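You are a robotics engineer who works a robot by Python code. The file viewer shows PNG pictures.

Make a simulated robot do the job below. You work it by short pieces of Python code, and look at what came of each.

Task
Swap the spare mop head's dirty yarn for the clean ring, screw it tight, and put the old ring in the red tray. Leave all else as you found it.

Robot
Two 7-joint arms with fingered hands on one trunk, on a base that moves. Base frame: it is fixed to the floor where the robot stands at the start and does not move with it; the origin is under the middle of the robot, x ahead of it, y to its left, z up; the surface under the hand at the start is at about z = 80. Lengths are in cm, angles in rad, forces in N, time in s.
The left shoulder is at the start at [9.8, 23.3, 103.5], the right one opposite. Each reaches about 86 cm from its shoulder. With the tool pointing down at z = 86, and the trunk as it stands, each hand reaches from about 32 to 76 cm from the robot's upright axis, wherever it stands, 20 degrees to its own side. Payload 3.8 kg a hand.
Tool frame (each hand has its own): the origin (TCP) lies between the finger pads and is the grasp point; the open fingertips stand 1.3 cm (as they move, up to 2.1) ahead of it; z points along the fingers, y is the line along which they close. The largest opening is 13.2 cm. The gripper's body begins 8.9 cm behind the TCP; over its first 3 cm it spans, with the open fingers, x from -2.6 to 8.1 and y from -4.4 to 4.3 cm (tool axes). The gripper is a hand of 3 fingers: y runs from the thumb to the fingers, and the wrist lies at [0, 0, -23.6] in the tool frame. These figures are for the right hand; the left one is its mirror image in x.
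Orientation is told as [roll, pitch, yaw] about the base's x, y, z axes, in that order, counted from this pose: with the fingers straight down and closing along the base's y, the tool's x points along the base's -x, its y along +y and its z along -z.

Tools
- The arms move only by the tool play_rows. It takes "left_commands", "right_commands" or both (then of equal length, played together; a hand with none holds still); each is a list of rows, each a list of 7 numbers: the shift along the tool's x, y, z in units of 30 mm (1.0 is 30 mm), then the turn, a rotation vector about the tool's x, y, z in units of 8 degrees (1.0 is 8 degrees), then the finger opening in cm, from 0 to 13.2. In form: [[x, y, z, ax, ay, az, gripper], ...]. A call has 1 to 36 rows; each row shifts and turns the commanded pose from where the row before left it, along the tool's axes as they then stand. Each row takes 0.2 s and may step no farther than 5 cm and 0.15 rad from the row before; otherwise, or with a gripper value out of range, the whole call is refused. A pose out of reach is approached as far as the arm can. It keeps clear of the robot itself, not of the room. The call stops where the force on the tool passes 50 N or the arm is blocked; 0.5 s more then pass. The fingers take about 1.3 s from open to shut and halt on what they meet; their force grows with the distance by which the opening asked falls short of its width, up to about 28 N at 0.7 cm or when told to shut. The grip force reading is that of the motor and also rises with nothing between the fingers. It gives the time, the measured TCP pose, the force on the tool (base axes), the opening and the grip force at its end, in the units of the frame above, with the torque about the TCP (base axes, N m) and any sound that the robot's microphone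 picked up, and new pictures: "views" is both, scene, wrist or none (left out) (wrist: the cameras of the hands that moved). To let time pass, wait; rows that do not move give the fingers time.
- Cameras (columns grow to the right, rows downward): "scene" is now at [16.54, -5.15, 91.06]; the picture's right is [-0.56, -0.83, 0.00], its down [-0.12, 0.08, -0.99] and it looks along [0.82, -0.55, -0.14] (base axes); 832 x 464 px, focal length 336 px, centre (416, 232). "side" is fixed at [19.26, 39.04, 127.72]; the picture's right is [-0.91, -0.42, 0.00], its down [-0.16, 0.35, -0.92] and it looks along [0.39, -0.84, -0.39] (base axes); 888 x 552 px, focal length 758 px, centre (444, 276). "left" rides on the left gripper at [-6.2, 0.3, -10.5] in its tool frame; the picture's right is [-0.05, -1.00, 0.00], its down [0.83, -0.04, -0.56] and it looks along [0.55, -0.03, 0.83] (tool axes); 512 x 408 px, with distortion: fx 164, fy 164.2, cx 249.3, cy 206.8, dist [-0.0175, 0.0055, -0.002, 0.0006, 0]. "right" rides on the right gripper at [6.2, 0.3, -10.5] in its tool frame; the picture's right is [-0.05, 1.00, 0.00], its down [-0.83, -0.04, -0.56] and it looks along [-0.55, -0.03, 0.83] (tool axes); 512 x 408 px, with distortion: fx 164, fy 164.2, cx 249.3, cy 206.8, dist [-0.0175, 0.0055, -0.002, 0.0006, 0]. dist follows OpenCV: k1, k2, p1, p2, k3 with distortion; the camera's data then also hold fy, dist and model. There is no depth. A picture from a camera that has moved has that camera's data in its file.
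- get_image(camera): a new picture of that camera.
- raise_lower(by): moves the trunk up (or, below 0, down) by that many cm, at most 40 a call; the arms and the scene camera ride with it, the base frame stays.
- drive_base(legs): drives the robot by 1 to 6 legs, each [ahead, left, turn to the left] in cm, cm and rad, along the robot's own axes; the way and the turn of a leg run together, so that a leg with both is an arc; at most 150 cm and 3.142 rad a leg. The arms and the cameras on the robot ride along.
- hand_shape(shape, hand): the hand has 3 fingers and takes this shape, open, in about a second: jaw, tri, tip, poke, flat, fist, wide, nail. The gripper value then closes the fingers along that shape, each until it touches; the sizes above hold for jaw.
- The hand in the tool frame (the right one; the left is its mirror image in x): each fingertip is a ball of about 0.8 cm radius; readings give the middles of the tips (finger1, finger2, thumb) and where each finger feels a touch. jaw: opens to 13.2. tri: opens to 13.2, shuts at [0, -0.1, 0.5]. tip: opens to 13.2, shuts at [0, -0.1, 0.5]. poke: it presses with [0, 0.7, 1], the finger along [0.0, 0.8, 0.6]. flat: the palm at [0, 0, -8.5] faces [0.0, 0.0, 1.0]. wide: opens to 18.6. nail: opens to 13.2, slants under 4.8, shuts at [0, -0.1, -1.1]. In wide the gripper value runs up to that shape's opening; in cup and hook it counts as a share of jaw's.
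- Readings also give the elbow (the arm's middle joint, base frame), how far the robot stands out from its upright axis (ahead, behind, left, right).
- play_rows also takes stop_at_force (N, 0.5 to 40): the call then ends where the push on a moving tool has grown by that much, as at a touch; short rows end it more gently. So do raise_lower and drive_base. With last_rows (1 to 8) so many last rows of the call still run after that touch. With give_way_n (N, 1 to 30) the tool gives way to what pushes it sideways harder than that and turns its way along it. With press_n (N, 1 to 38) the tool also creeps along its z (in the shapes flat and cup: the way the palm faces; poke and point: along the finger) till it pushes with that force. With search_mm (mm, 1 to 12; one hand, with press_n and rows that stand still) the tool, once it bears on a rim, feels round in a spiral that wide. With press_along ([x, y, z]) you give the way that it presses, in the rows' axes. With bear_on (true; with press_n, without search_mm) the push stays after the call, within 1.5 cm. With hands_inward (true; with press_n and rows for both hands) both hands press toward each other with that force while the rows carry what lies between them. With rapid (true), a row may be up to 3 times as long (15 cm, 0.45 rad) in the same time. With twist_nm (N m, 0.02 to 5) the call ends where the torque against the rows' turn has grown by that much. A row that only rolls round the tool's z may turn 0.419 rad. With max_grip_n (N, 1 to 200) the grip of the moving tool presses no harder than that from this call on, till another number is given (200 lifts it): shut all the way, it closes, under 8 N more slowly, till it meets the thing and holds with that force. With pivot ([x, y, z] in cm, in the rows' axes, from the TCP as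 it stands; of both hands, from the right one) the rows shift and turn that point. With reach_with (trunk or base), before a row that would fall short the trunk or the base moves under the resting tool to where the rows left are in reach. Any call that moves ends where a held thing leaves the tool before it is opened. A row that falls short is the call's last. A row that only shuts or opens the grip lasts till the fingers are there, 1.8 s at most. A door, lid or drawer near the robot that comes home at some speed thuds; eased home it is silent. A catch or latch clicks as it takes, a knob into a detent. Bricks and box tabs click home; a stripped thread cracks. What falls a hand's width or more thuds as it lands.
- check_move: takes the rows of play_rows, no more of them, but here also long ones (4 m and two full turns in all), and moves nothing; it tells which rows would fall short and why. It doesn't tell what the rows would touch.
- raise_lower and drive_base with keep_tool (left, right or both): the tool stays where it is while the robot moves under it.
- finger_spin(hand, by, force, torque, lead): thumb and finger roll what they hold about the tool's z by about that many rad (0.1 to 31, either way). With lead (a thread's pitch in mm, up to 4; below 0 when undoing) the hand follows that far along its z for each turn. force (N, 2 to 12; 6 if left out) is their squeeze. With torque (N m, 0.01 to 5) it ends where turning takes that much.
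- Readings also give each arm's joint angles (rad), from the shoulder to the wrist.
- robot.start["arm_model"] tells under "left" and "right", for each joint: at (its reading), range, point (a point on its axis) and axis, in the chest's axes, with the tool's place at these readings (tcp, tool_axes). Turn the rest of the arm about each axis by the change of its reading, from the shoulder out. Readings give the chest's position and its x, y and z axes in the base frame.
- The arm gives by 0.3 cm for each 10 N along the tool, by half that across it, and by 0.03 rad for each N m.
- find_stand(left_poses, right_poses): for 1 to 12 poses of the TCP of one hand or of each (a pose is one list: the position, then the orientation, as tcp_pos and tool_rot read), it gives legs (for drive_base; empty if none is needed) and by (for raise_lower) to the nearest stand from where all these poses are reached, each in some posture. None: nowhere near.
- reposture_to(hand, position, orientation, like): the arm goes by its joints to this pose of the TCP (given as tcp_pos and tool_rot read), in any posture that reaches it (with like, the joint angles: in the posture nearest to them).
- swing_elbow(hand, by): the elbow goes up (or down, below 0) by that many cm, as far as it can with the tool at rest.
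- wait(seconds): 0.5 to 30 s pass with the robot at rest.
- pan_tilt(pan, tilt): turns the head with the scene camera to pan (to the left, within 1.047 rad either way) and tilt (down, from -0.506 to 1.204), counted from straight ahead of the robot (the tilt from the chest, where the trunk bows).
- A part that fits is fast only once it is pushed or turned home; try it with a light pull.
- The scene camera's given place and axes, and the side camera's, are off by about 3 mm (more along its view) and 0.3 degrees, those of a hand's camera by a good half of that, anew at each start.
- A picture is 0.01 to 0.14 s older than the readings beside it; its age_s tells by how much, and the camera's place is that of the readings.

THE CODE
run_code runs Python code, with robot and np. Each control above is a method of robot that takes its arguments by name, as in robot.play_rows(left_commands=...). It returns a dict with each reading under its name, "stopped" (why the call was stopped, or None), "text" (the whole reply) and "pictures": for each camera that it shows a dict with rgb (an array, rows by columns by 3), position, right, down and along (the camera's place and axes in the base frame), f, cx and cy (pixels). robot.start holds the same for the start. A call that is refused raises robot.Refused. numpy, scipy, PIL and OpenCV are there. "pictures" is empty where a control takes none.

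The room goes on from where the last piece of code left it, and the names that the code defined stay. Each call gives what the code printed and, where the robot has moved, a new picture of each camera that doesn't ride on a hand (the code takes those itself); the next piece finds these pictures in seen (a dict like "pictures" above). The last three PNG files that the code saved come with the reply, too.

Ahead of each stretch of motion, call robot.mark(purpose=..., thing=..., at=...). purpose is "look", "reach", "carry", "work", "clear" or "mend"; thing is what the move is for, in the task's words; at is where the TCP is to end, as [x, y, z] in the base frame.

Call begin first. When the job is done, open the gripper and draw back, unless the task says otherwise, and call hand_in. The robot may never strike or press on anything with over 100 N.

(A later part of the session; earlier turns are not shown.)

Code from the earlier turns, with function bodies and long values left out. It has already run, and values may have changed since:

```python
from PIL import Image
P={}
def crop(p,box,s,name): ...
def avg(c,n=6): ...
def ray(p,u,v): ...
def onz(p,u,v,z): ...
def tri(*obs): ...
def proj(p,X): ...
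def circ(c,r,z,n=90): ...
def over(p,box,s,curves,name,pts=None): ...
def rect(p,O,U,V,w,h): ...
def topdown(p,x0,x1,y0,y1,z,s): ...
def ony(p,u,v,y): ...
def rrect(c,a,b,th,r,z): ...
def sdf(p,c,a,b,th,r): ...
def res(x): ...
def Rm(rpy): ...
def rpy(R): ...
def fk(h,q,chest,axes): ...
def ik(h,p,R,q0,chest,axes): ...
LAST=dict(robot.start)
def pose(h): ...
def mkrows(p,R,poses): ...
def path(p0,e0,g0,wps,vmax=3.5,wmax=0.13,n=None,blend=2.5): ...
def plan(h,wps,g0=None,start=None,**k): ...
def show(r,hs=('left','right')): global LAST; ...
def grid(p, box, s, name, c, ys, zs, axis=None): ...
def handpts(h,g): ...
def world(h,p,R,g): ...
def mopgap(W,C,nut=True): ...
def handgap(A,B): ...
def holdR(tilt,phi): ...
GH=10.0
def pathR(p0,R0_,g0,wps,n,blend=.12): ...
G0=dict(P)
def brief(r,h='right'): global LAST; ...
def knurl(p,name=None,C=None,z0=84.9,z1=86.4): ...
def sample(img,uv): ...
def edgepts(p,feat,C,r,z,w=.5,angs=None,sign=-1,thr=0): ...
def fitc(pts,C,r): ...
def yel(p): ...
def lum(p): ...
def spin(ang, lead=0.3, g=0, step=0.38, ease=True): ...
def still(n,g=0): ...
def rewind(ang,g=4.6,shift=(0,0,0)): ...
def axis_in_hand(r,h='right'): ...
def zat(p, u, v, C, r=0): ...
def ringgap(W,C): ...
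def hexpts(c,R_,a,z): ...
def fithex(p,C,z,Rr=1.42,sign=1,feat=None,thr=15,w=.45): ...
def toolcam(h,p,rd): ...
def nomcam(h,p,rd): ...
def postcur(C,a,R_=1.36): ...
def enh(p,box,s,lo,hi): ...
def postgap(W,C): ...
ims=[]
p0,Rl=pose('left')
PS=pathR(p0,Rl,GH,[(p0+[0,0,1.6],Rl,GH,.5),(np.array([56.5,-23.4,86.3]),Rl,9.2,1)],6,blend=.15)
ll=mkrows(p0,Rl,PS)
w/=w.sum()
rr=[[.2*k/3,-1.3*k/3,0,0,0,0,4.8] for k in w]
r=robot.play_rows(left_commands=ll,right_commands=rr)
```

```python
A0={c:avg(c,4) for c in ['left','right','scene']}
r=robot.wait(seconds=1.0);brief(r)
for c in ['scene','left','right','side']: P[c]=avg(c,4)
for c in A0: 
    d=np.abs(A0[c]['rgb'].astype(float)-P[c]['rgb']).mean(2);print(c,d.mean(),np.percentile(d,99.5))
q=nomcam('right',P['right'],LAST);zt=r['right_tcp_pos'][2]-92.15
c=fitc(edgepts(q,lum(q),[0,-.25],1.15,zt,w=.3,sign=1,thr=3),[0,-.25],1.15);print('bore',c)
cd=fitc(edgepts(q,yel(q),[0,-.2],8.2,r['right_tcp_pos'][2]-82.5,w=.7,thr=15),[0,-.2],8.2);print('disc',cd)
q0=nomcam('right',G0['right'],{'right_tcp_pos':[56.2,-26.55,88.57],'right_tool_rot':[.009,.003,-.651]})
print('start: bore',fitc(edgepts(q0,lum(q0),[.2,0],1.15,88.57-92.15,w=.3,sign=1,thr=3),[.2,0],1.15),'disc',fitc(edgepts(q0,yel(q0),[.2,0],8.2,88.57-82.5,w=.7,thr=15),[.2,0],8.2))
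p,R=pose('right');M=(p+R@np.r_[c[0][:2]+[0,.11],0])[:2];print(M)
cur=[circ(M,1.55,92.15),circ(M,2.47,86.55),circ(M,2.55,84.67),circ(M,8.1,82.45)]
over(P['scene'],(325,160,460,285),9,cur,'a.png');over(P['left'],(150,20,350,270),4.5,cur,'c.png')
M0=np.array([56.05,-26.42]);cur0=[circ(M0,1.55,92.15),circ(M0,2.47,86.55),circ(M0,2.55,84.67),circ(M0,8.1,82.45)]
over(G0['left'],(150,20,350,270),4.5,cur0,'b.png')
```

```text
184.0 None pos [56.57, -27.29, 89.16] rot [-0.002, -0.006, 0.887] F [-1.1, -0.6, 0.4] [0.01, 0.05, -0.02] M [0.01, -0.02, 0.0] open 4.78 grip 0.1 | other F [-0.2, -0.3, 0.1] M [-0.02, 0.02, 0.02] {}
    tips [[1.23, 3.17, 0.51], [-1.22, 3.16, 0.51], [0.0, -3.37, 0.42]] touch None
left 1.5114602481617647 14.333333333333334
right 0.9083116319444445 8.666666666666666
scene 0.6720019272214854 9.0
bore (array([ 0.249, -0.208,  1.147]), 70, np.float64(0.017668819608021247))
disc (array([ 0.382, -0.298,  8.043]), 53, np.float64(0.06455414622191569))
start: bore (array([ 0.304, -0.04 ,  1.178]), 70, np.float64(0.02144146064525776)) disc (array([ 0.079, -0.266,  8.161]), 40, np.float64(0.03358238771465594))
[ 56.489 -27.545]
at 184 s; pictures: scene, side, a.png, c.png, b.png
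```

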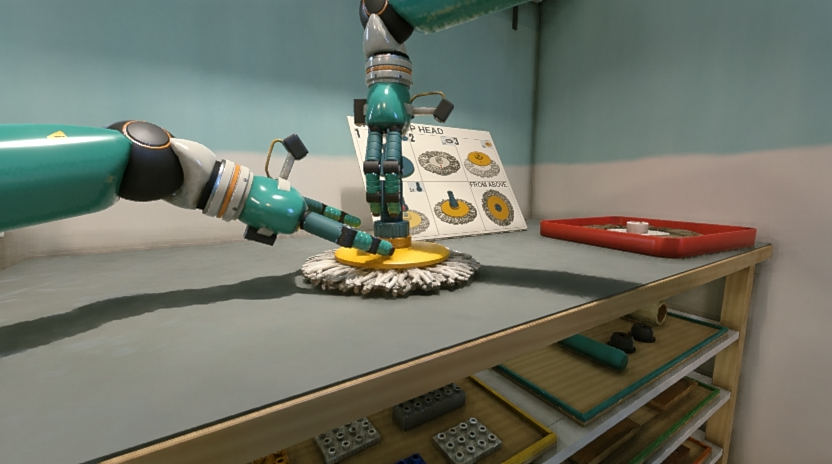

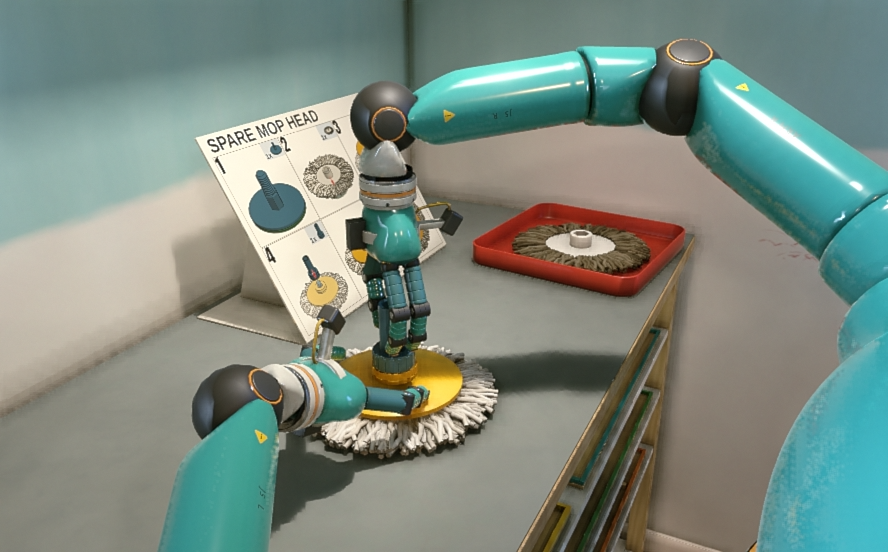

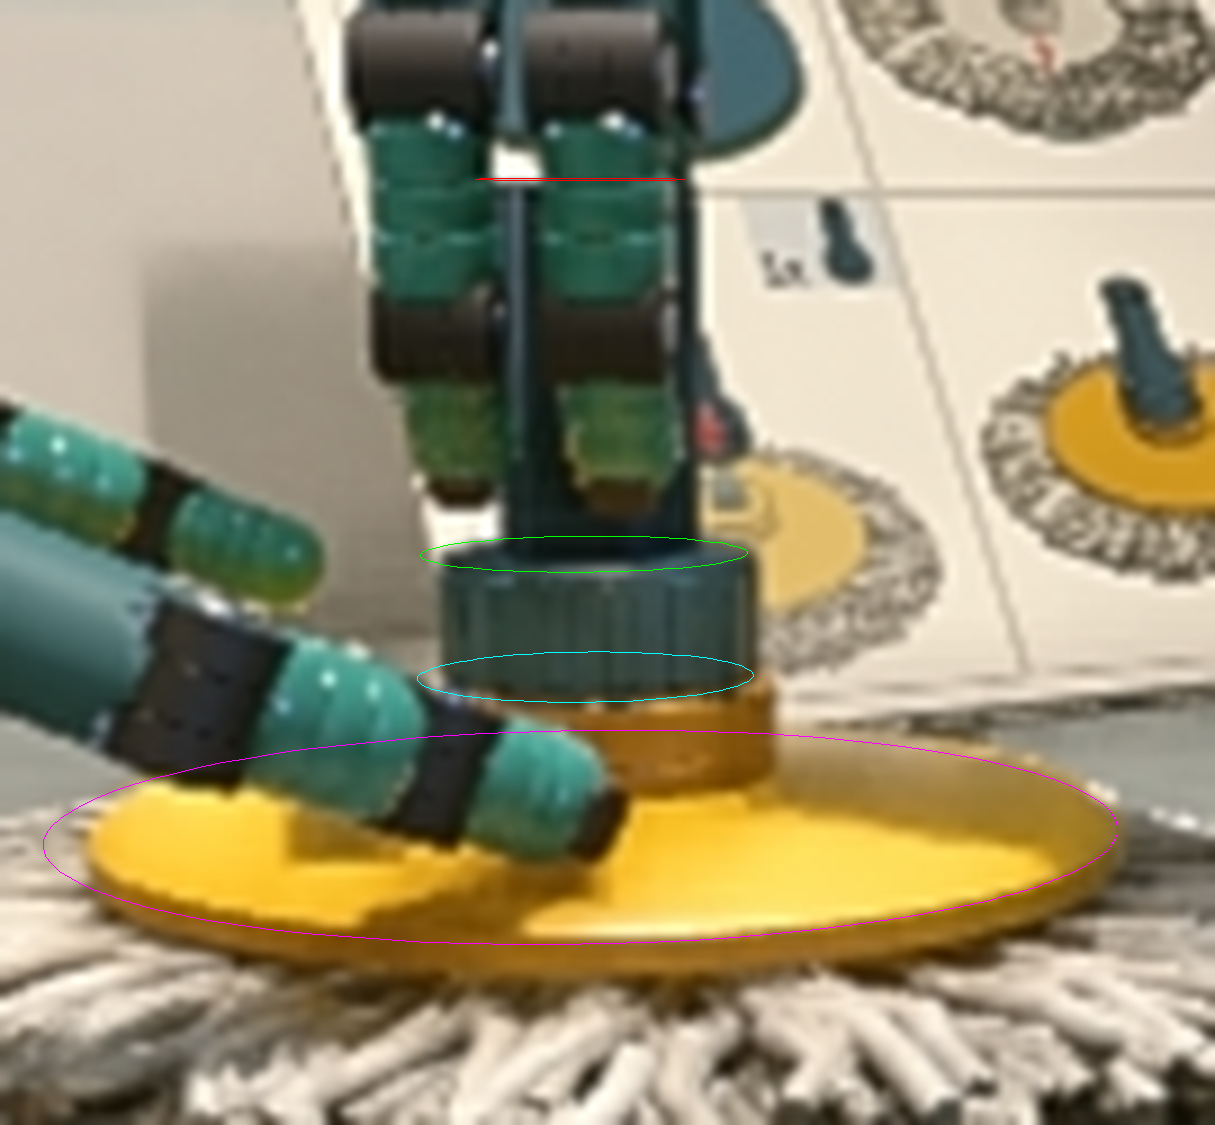

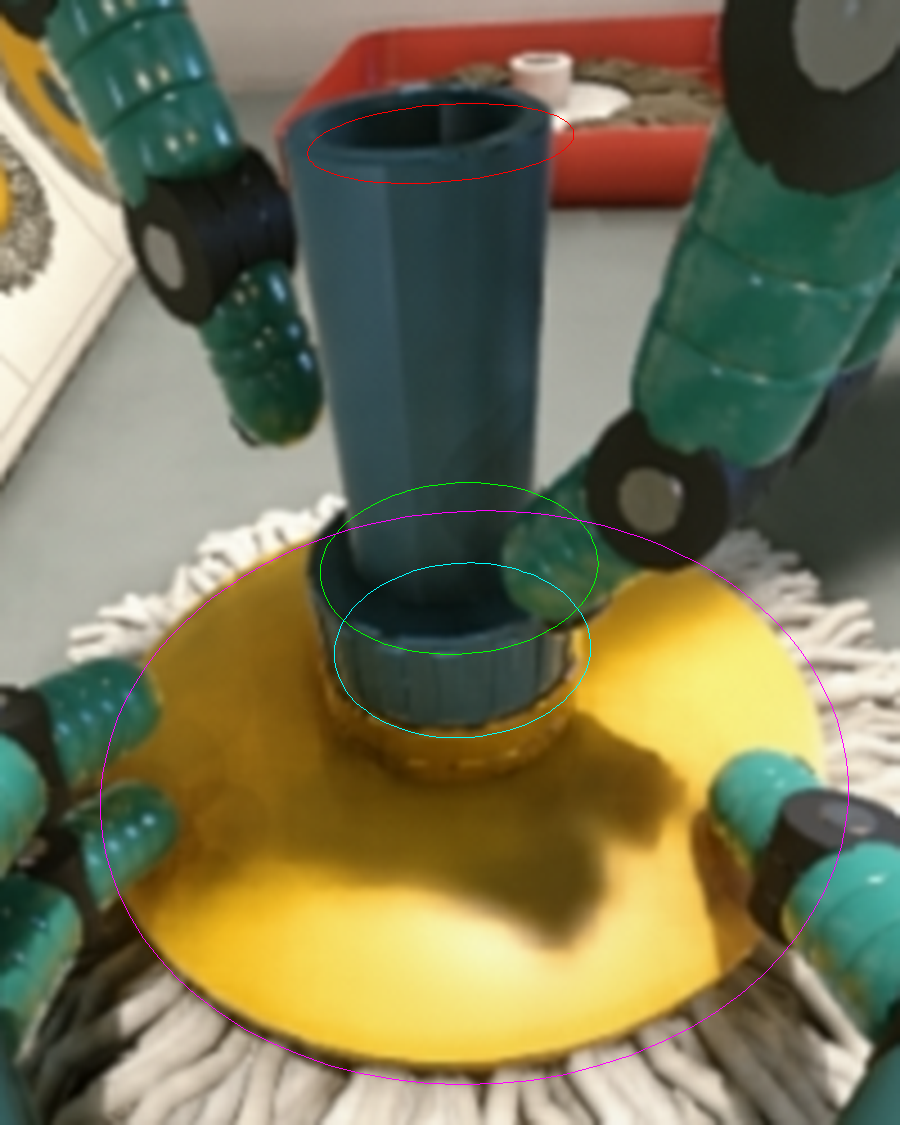

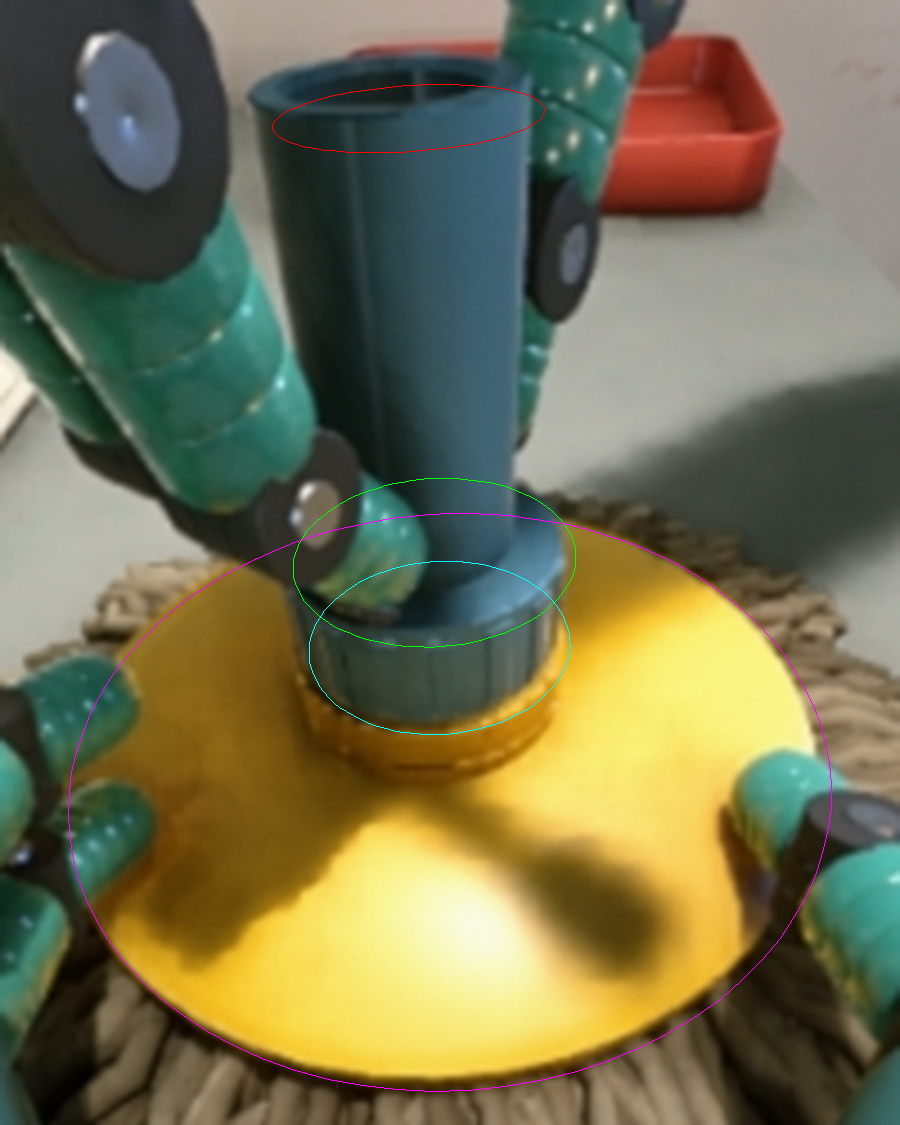

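```python
def dimg(a,b,box,s):
    d=(a['rgb'].astype(float)-b['rgb']).mean(2);d-=np.median(d)
    im=Image.fromarray(np.clip(128+d*6,0,255).astype(np.uint8)).crop(box);return im.resize((im.width*s,im.height*s),Image.NEAREST)
dimg(A0['left'],P['left'],(100,0,400,300),3).save('a.png');dimg(A0['right'],P['right'],(100,40,400,300),3).save('b.png');dimg(A0['scene'],P['scene'],(250,130,520,320),4).save('c.png')
```

```text
at 184 s; pictures: a.png, b.png, c.png
```

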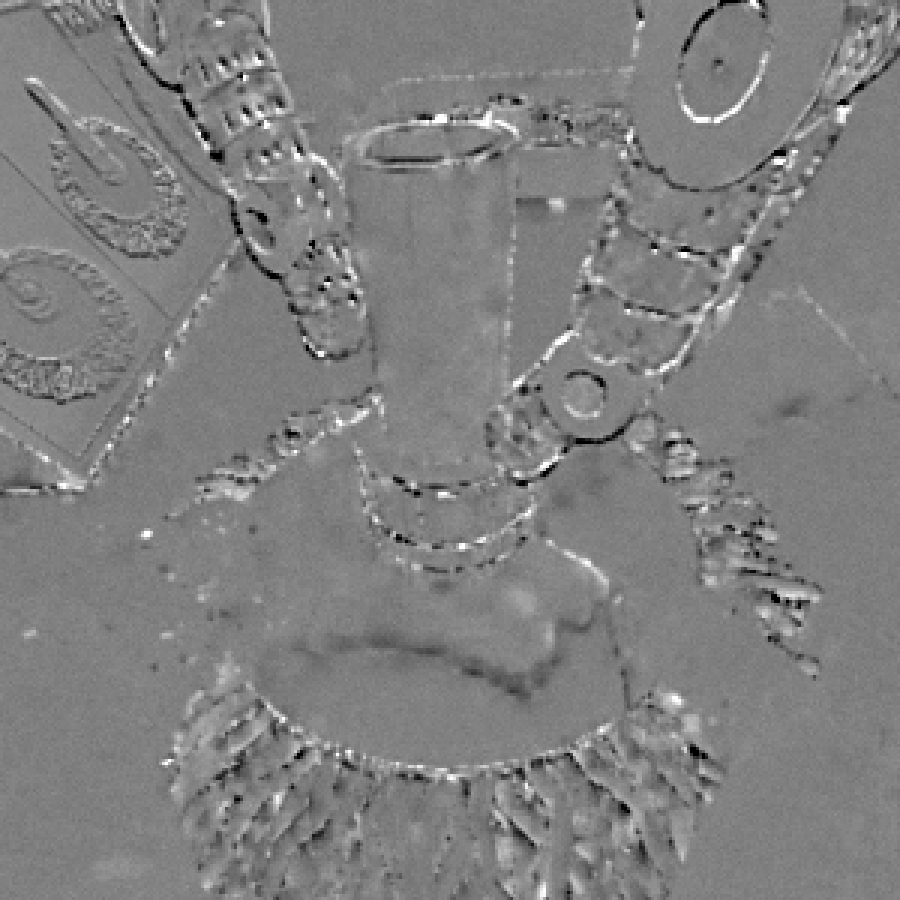

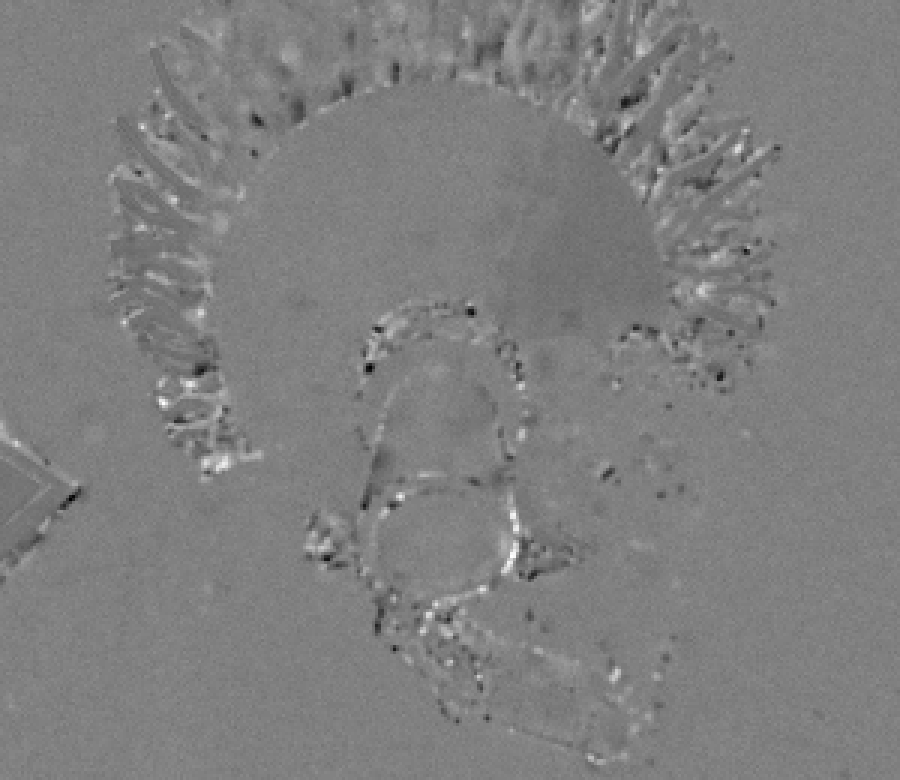

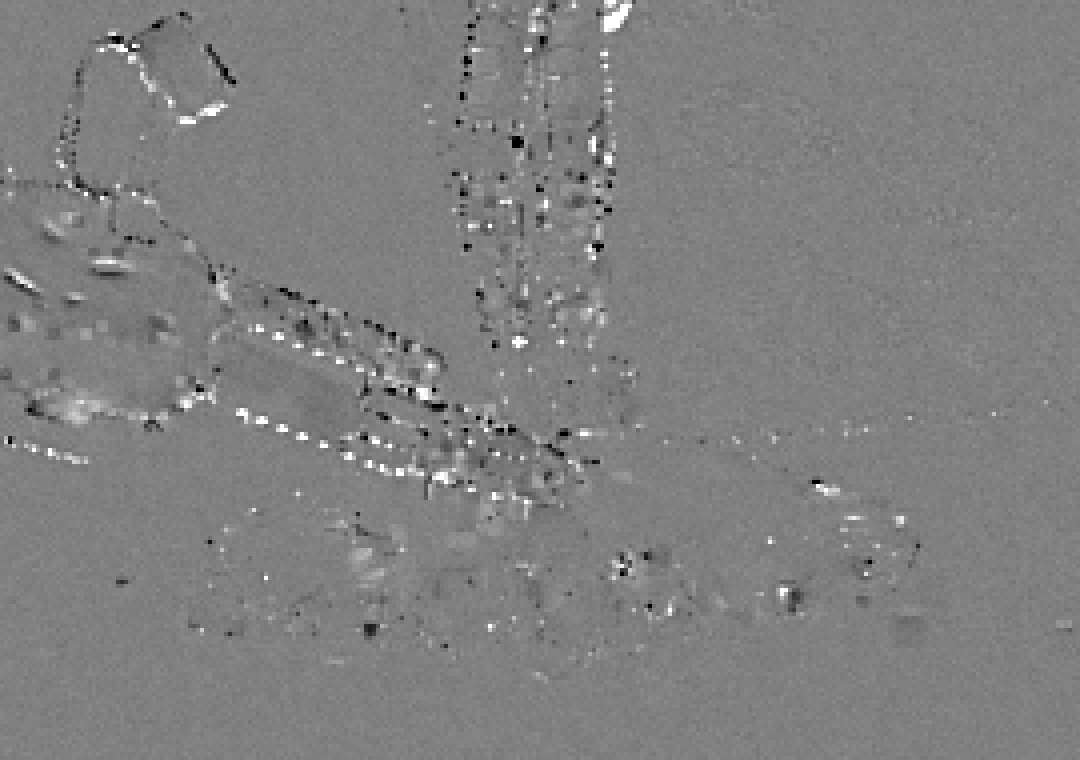

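```python
M=np.array([56.55,-27.5]);GH=9.2
p,R=pose('left');dn=[float(v) for v in R.T@[0,0,-1]]
d=R.T@np.array([M[0]-p[0],M[1]+3.55-p[1],0])
robot.mark(purpose='mend',thing="hold the mop head down on the table again",at=[M[0],M[1]+3.55,84.6])
r=robot.play_rows(left_commands=[[*map(float,d/3*k),0,0,0,GH] for k in (.6,.4)]);brief(r,'left')
r=robot.play_rows(left_commands=[[0,0,0,0,0,0,GH]]*6,press_n=13,press_along=dn,bear_on=True);show(r)
for c in ['scene','left','right']: P[c]=avg(c,2)
q=nomcam('right',P['right'],LAST);zt=r['right_tcp_pos'][2]-92.15
c=fitc(edgepts(q,lum(q),[0.25,-.2],1.15,zt,w=.3,sign=1,thr=3),[0.25,-.2],1.15);print('bore',c)
crop(P['left'],(100,0,400,300),3.5,'c.png');crop(P['right'],(100,60,400,300),3.5,'b.png')
```

```text
184.7 None pos [56.39, -24.02, 84.93] rot [0.253, -1.172, -1.844] F [-0.6, -0.4, -0.4] None M [0.01, 0.0, -0.03] open 9.19 grip 0.1 | other F [0.5, -0.4, -0.5] M [0.02, 0.0, -0.02] {}
    tips [[-1.21, 5.33, 0.47], [1.19, 5.37, 0.48], [0.0, -5.53, 0.34]] touch None
t 186.1 stopped: None
   left_tcp_pos: [56.45, -23.88, 84.55]
   left_tool_rot: [0.259, -1.188, -1.849]
   left_force: [0.0, 0.3, 10.2]
   left_mean force: [-0.17, 0.12, 9.75]
   left_still pressing with: 13
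   left_moment: [0.39, 0.07, -0.02]
   left_opening: 9.2
   left_grasp_force: 0.1
   left_fingertips: [[-1.21, 5.33, 0.47], [1.17, 5.51, 0.49], [0.0, -5.53, 0.34]]
   left_touch: [-, [1.61, 5.75, 1.32], [0.49, -6.02, 1.18]]
   left_joint angles: [1.628, 0.353, -0.846, 1.213, -1.382, 0.764, -2.499]
   right_tcp_pos: [56.55, -27.26, 89.43]
   right_tool_rot: [-0.004, -0.007, 0.887]
   right_force: [0.1, 0.5, -0.2]
   right_mean force: [-0.09, -0.2, -0.04]
   right_moment: [-0.04, 0.01, 0.03]
   right_opening: 4.78
   right_grasp_force: 0.1
   right_fingertips: [[1.23, 3.17, 0.51], [-1.22, 3.16, 0.51], [0.0, -3.37, 0.42]]
   right_joint angles: [-0.672, 2.548, 1.236, 1.377, -1.117, 1.436, 1.269]
   left joints allow a turn about the tool's z of: [0.524, -6.283]
   robot x, y, heading: [0.28, -0.5, -0.003]
   chest position: [4.93, -0.01, 102.98]
bore (array([ 0.237, -0.193,  0.928]), 38, np.float64(0.03956054206274623))
at 188 s; pictures: scene, side, c.png, b.png
```

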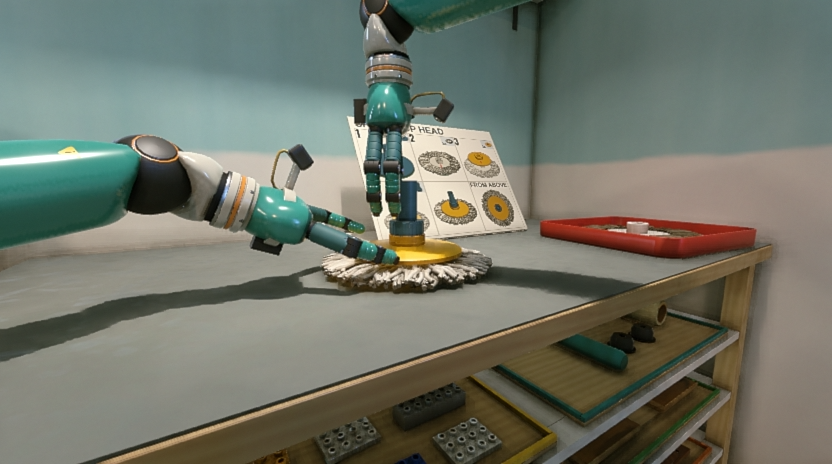

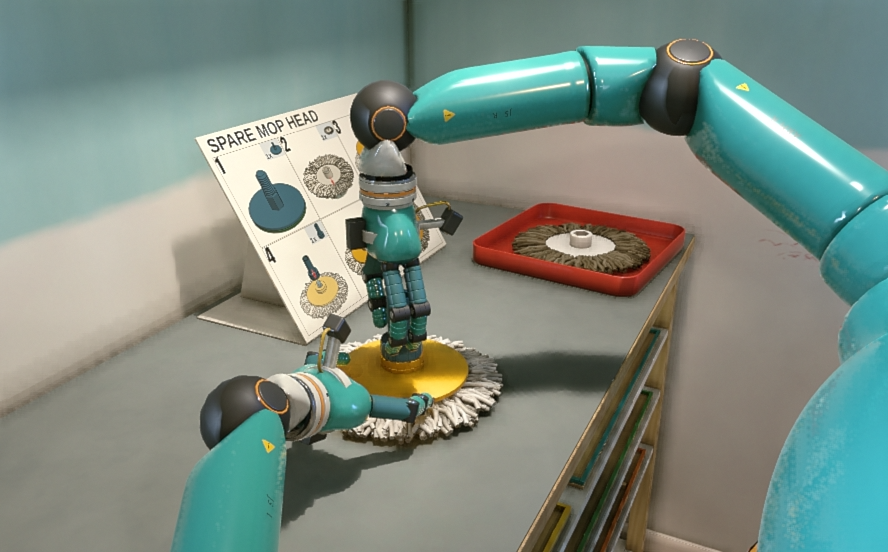

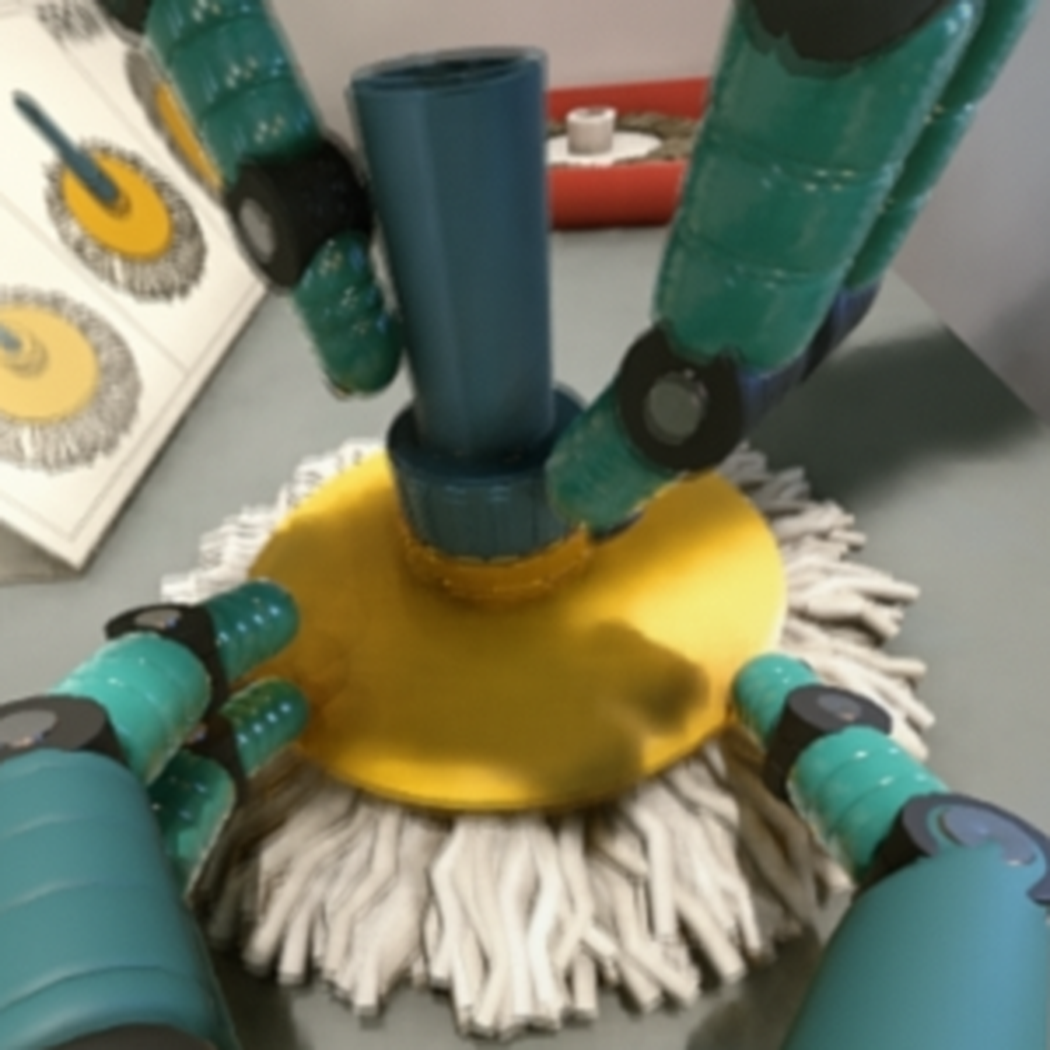

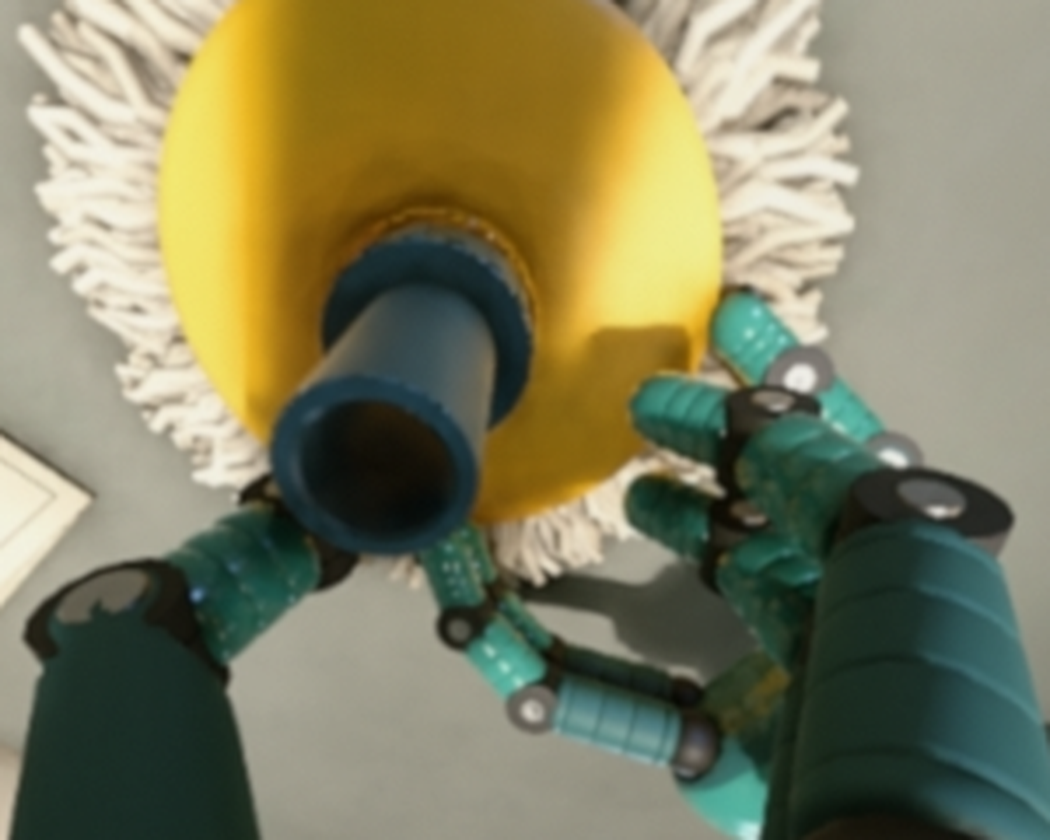

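```python
print(pose('left'), pose('right'))
```

```text
(array([ 56.45, -23.88,  84.55]), array([[ 0.103,  0.995,  0.   ],
       [ 0.359, -0.037, -0.933],
       [-0.928,  0.096, -0.361]])) (array([ 56.55, -27.26,  89.43]), array([[-0.632, -0.775,  0.008],
       [-0.775,  0.632,  0.003],
       [-0.007, -0.004, -1.   ]]))
at 188 s; pictures: none, as the robot has not moved
```

```python
p,R=pose('left')
robot.mark(purpose='mend',thing='spare mop head',at=[56.45,-22.4,86.8])
d=R.T@np.array([0,1.5,3.3])/3
w=np.array([.3,.4,.3])
r=robot.play_rows(left_commands=[[*map(float,d*k),0,0,0,9.2] for k in w]);brief(r,'left')
S=avg('side');C=avg('scene');QL=avg('left');QR=avg('right')
crop(S,(300,150,620,420),3.5,'a.png');crop(C,(200,130,520,330),3.5,'b.png')
im=Image.new('RGB',(1024,408));im.paste(Image.fromarray(QL['rgb']),(0,0));im.paste(Image.fromarray(QR['rgb']),(512,0));im.resize((1792,714),Image.LANCZOS).save('c.png')
print(r['text'])
```

```text
189.4 None pos [56.5, -22.57, 86.64] rot [0.262, -1.171, -1.849] F [-0.7, 0.3, 0.1] None M [0.01, -0.02, 0.0] open 9.21 grip 0.1 | other F [0.5, 0.6, 0.6] M [0.02, -0.01, -0.01] {}
    tips [[-1.21, 5.33, 0.47], [1.19, 5.47, 0.51], [0.0, -5.56, 0.43]] touch None
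time: 189.4
left_tcp_pos: [56.5, -22.57, 86.64]
left_tool_rot: [0.262, -1.171, -1.849]
left_force: [-0.7, 0.3, 0.1]
left_moment: [0.01, -0.02, 0.0]
left_opening: 9.21
left_grasp_force: 0.1
left_shape: jaw
left_fingertips: [[-1.21, 5.33, 0.47], [1.19, 5.47, 0.51], [0.0, -5.56, 0.43]]
left_joint angles: [1.651, 0.412, -0.846, 1.285, -1.395, 0.787, -2.429]
left_elbow: [39.67, 23.29, 90.42]
right_tcp_pos: [56.66, -27.24, 89.39]
right_tool_rot: [-0.002, -0.007, 0.887]
right_force: [0.5, 0.6, 0.6]
right_moment: [0.02, -0.01, -0.01]
right_opening: 4.78
right_grasp_force: 0.0
right_shape: jaw
right_fingertips: [[1.23, 3.17, 0.51], [-1.22, 3.16, 0.51], [0.0, -3.37, 0.42]]
right_joint angles: [-0.672, 2.548, 1.237, 1.377, -1.117, 1.438, 1.269]
right_elbow: [30.11, -41.6, 115.3]
left joints allow a turn about the tool's z of: [0.524, -6.283]
trunk travel left (down, up): [-33.1, 15.1]
robot x, y, heading: [0.28, -0.5, -0.003]
stands out: [64.0, 28.2, 31.5, 49.4]
chest position: [4.93, 0.01, 103.01]
chest axes: [[0.8612, 0.0, -0.5083], [0.0, 1.0, -0.0001], [0.5083, 0.0001, 0.8612]]
head pan, tilt: [-0.59, 0.141]
at 189 s; pictures: scene, side, a.png, b.png, c.png
```

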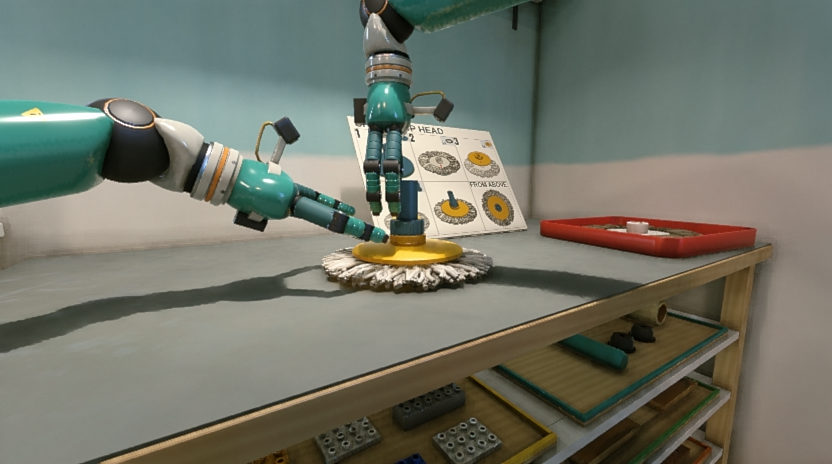

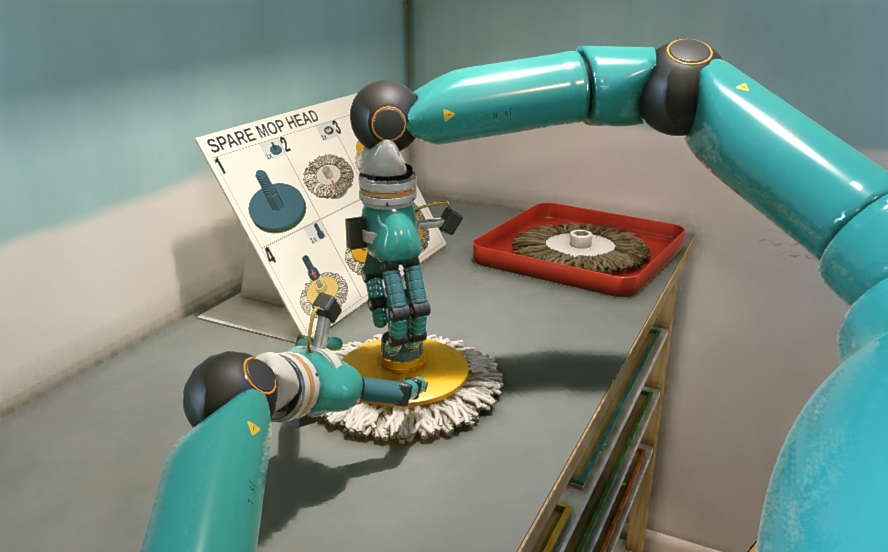

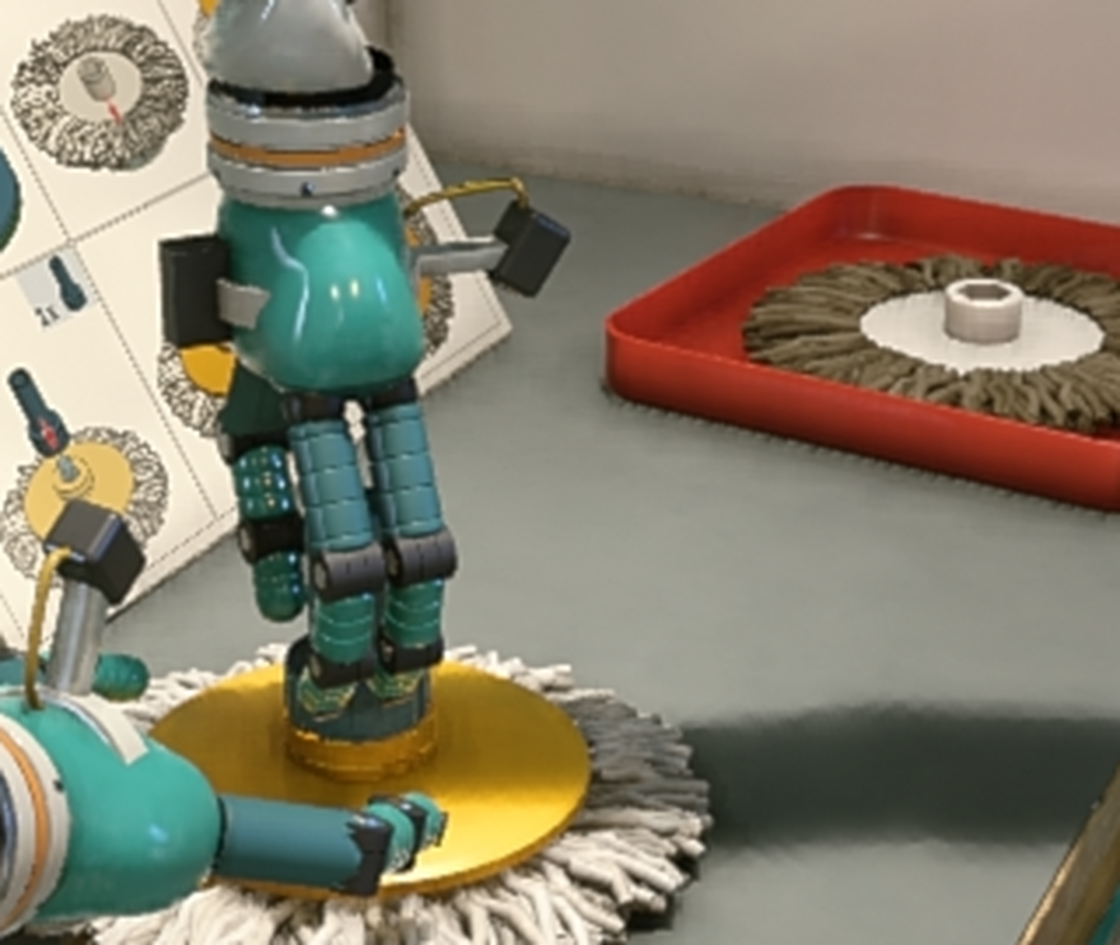

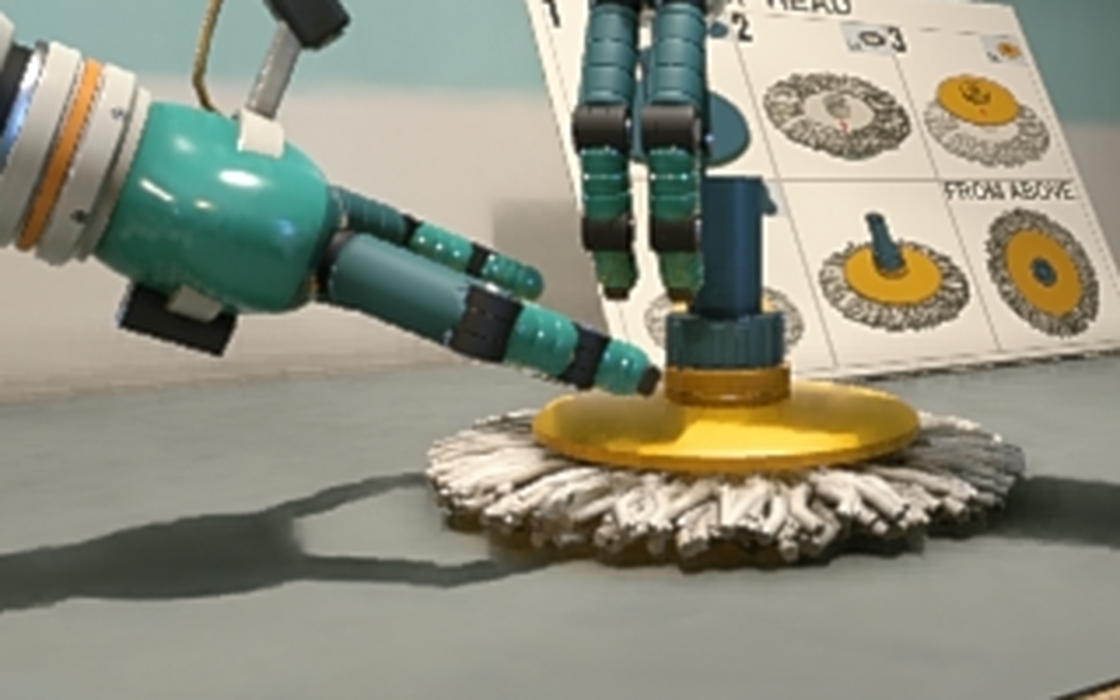

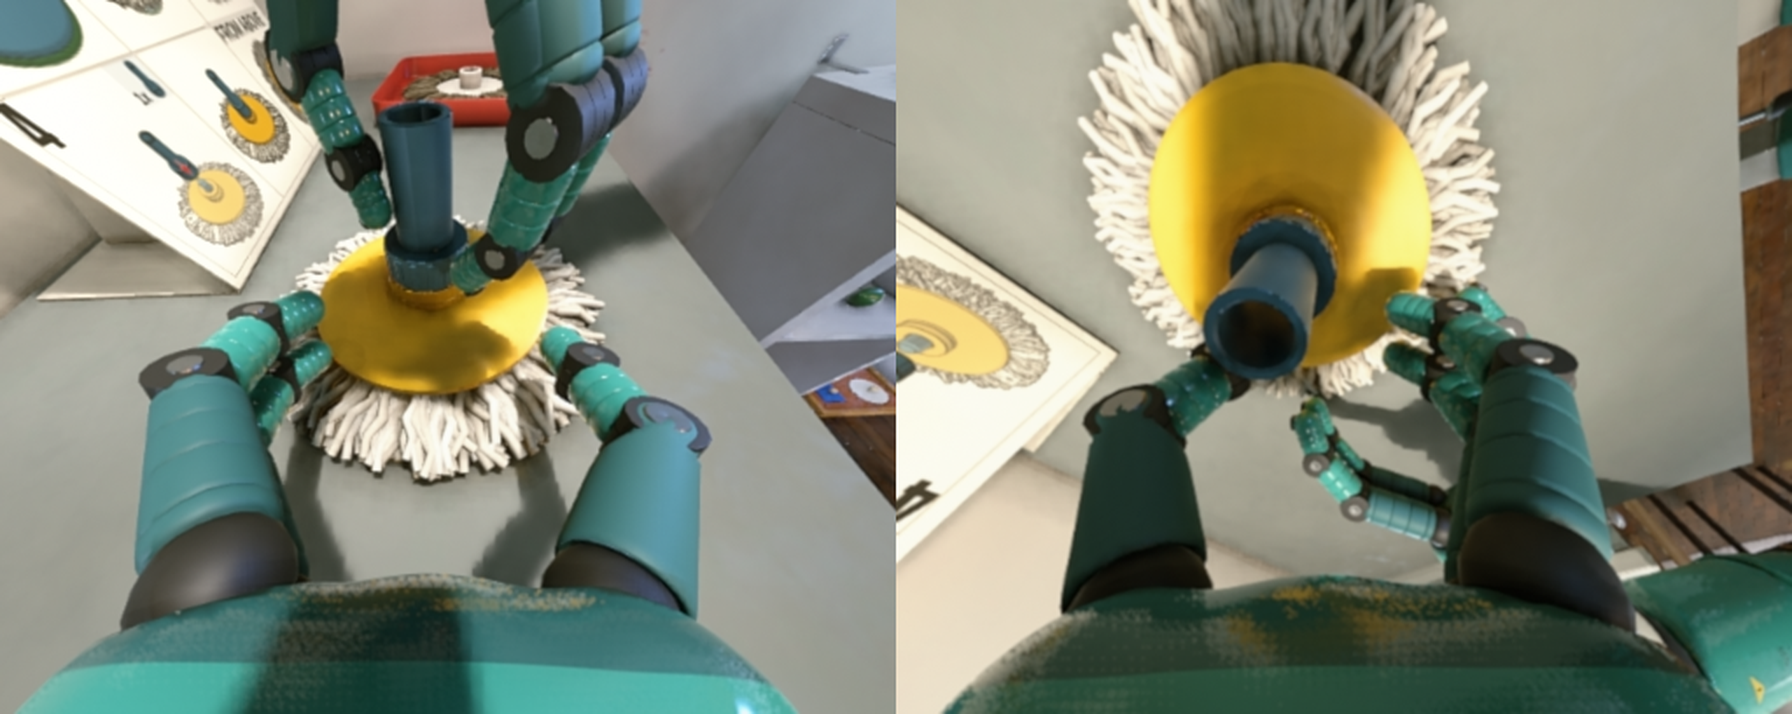

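```python
print(QR['position'],QL['position'])
g=onz(QR,(1256-896)/1.75,327/1.75,92.15);print(g)
X,e=tri((QR,(1256-896)/1.75,327/1.75),(QL,414/1.75,113/1.75),(C,200+733/3.5,130+180/3.5));print(X,e)
print(robot.start['pictures'].keys())
P0=robot.start['pictures']
crop(P0['side'],(300,250,560,470),4,'a.png');crop(S,(300,250,560,470),4,'b.png')
```

```text
[ 52.39 -31.88  99.84] [ 56.07 -15.19  96.34]
[ 56.763 -30.485  92.15 ]
[ 56.811 -30.683  92.147] [0.2, 0.23, 0.26]
dict_keys(['scene', 'right', 'left', 'side'])
at 189 s; pictures: a.png, b.png
```

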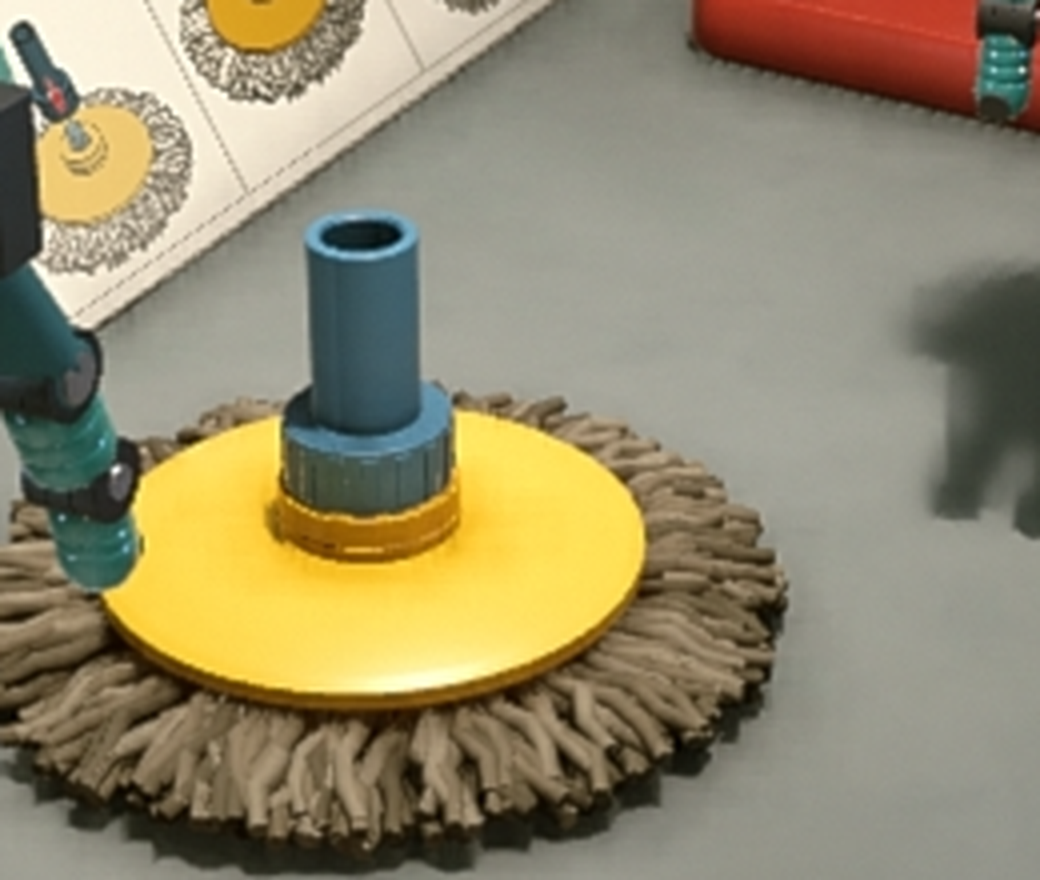

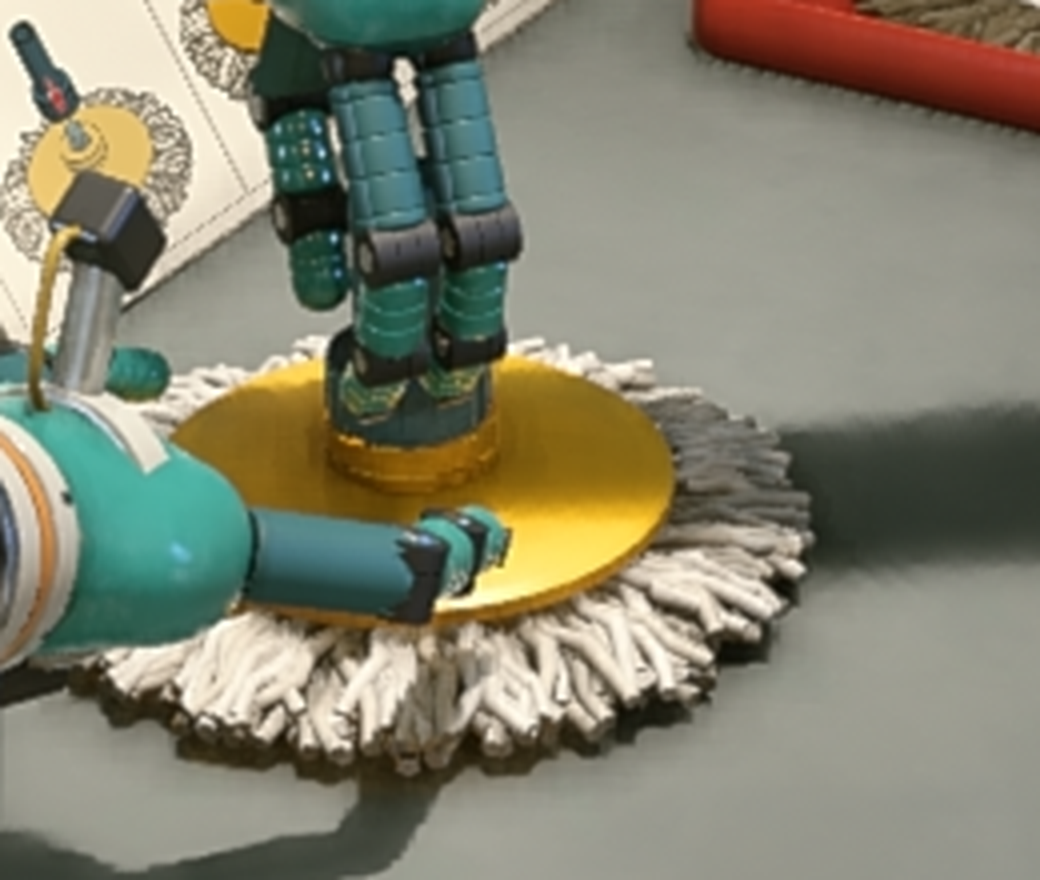

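```python
q=nomcam('right',QR,LAST)
tz=LAST['right_tcp_pos'][2]
pts=edgepts(q,lum(q),(2.45,-2.15),1.15,tz-92.15,w=.3,sign=1,thr=3)
f=fitc(pts,(2.45,-2.15),1.15);print(f)
p,R=pose('right')
B=p+R@np.array([f[0][0],f[0][1],tz-92.15]);print(B)
over(q,(130,100,300,260),5,[circ(f[0][:2],f[0][2],tz-92.15),circ(f[0][:2],1.55,tz-92.15),circ(f[0][:2],2.47,tz-86.55),circ(f[0][:2],8.1,tz-82.5)],'a.png')
over(QL,(150,30,340,250),4,[circ(B,1.55,92.15),circ(B,2.47,86.55),circ(B,8.1,82.5)],'b.png')
over(C,(300,160,510,310),5,[circ(B,1.55,92.15),circ(B,2.47,86.55),circ(B,8.1,82.5),circ(B,2.55,84.67)],'c.png')
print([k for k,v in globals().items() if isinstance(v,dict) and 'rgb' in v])
```

```text
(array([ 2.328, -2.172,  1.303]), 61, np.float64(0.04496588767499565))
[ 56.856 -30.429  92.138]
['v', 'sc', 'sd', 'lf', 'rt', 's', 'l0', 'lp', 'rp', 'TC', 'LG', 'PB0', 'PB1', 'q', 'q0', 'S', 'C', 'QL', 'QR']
at 189 s; pictures: a.png, b.png, c.png
```

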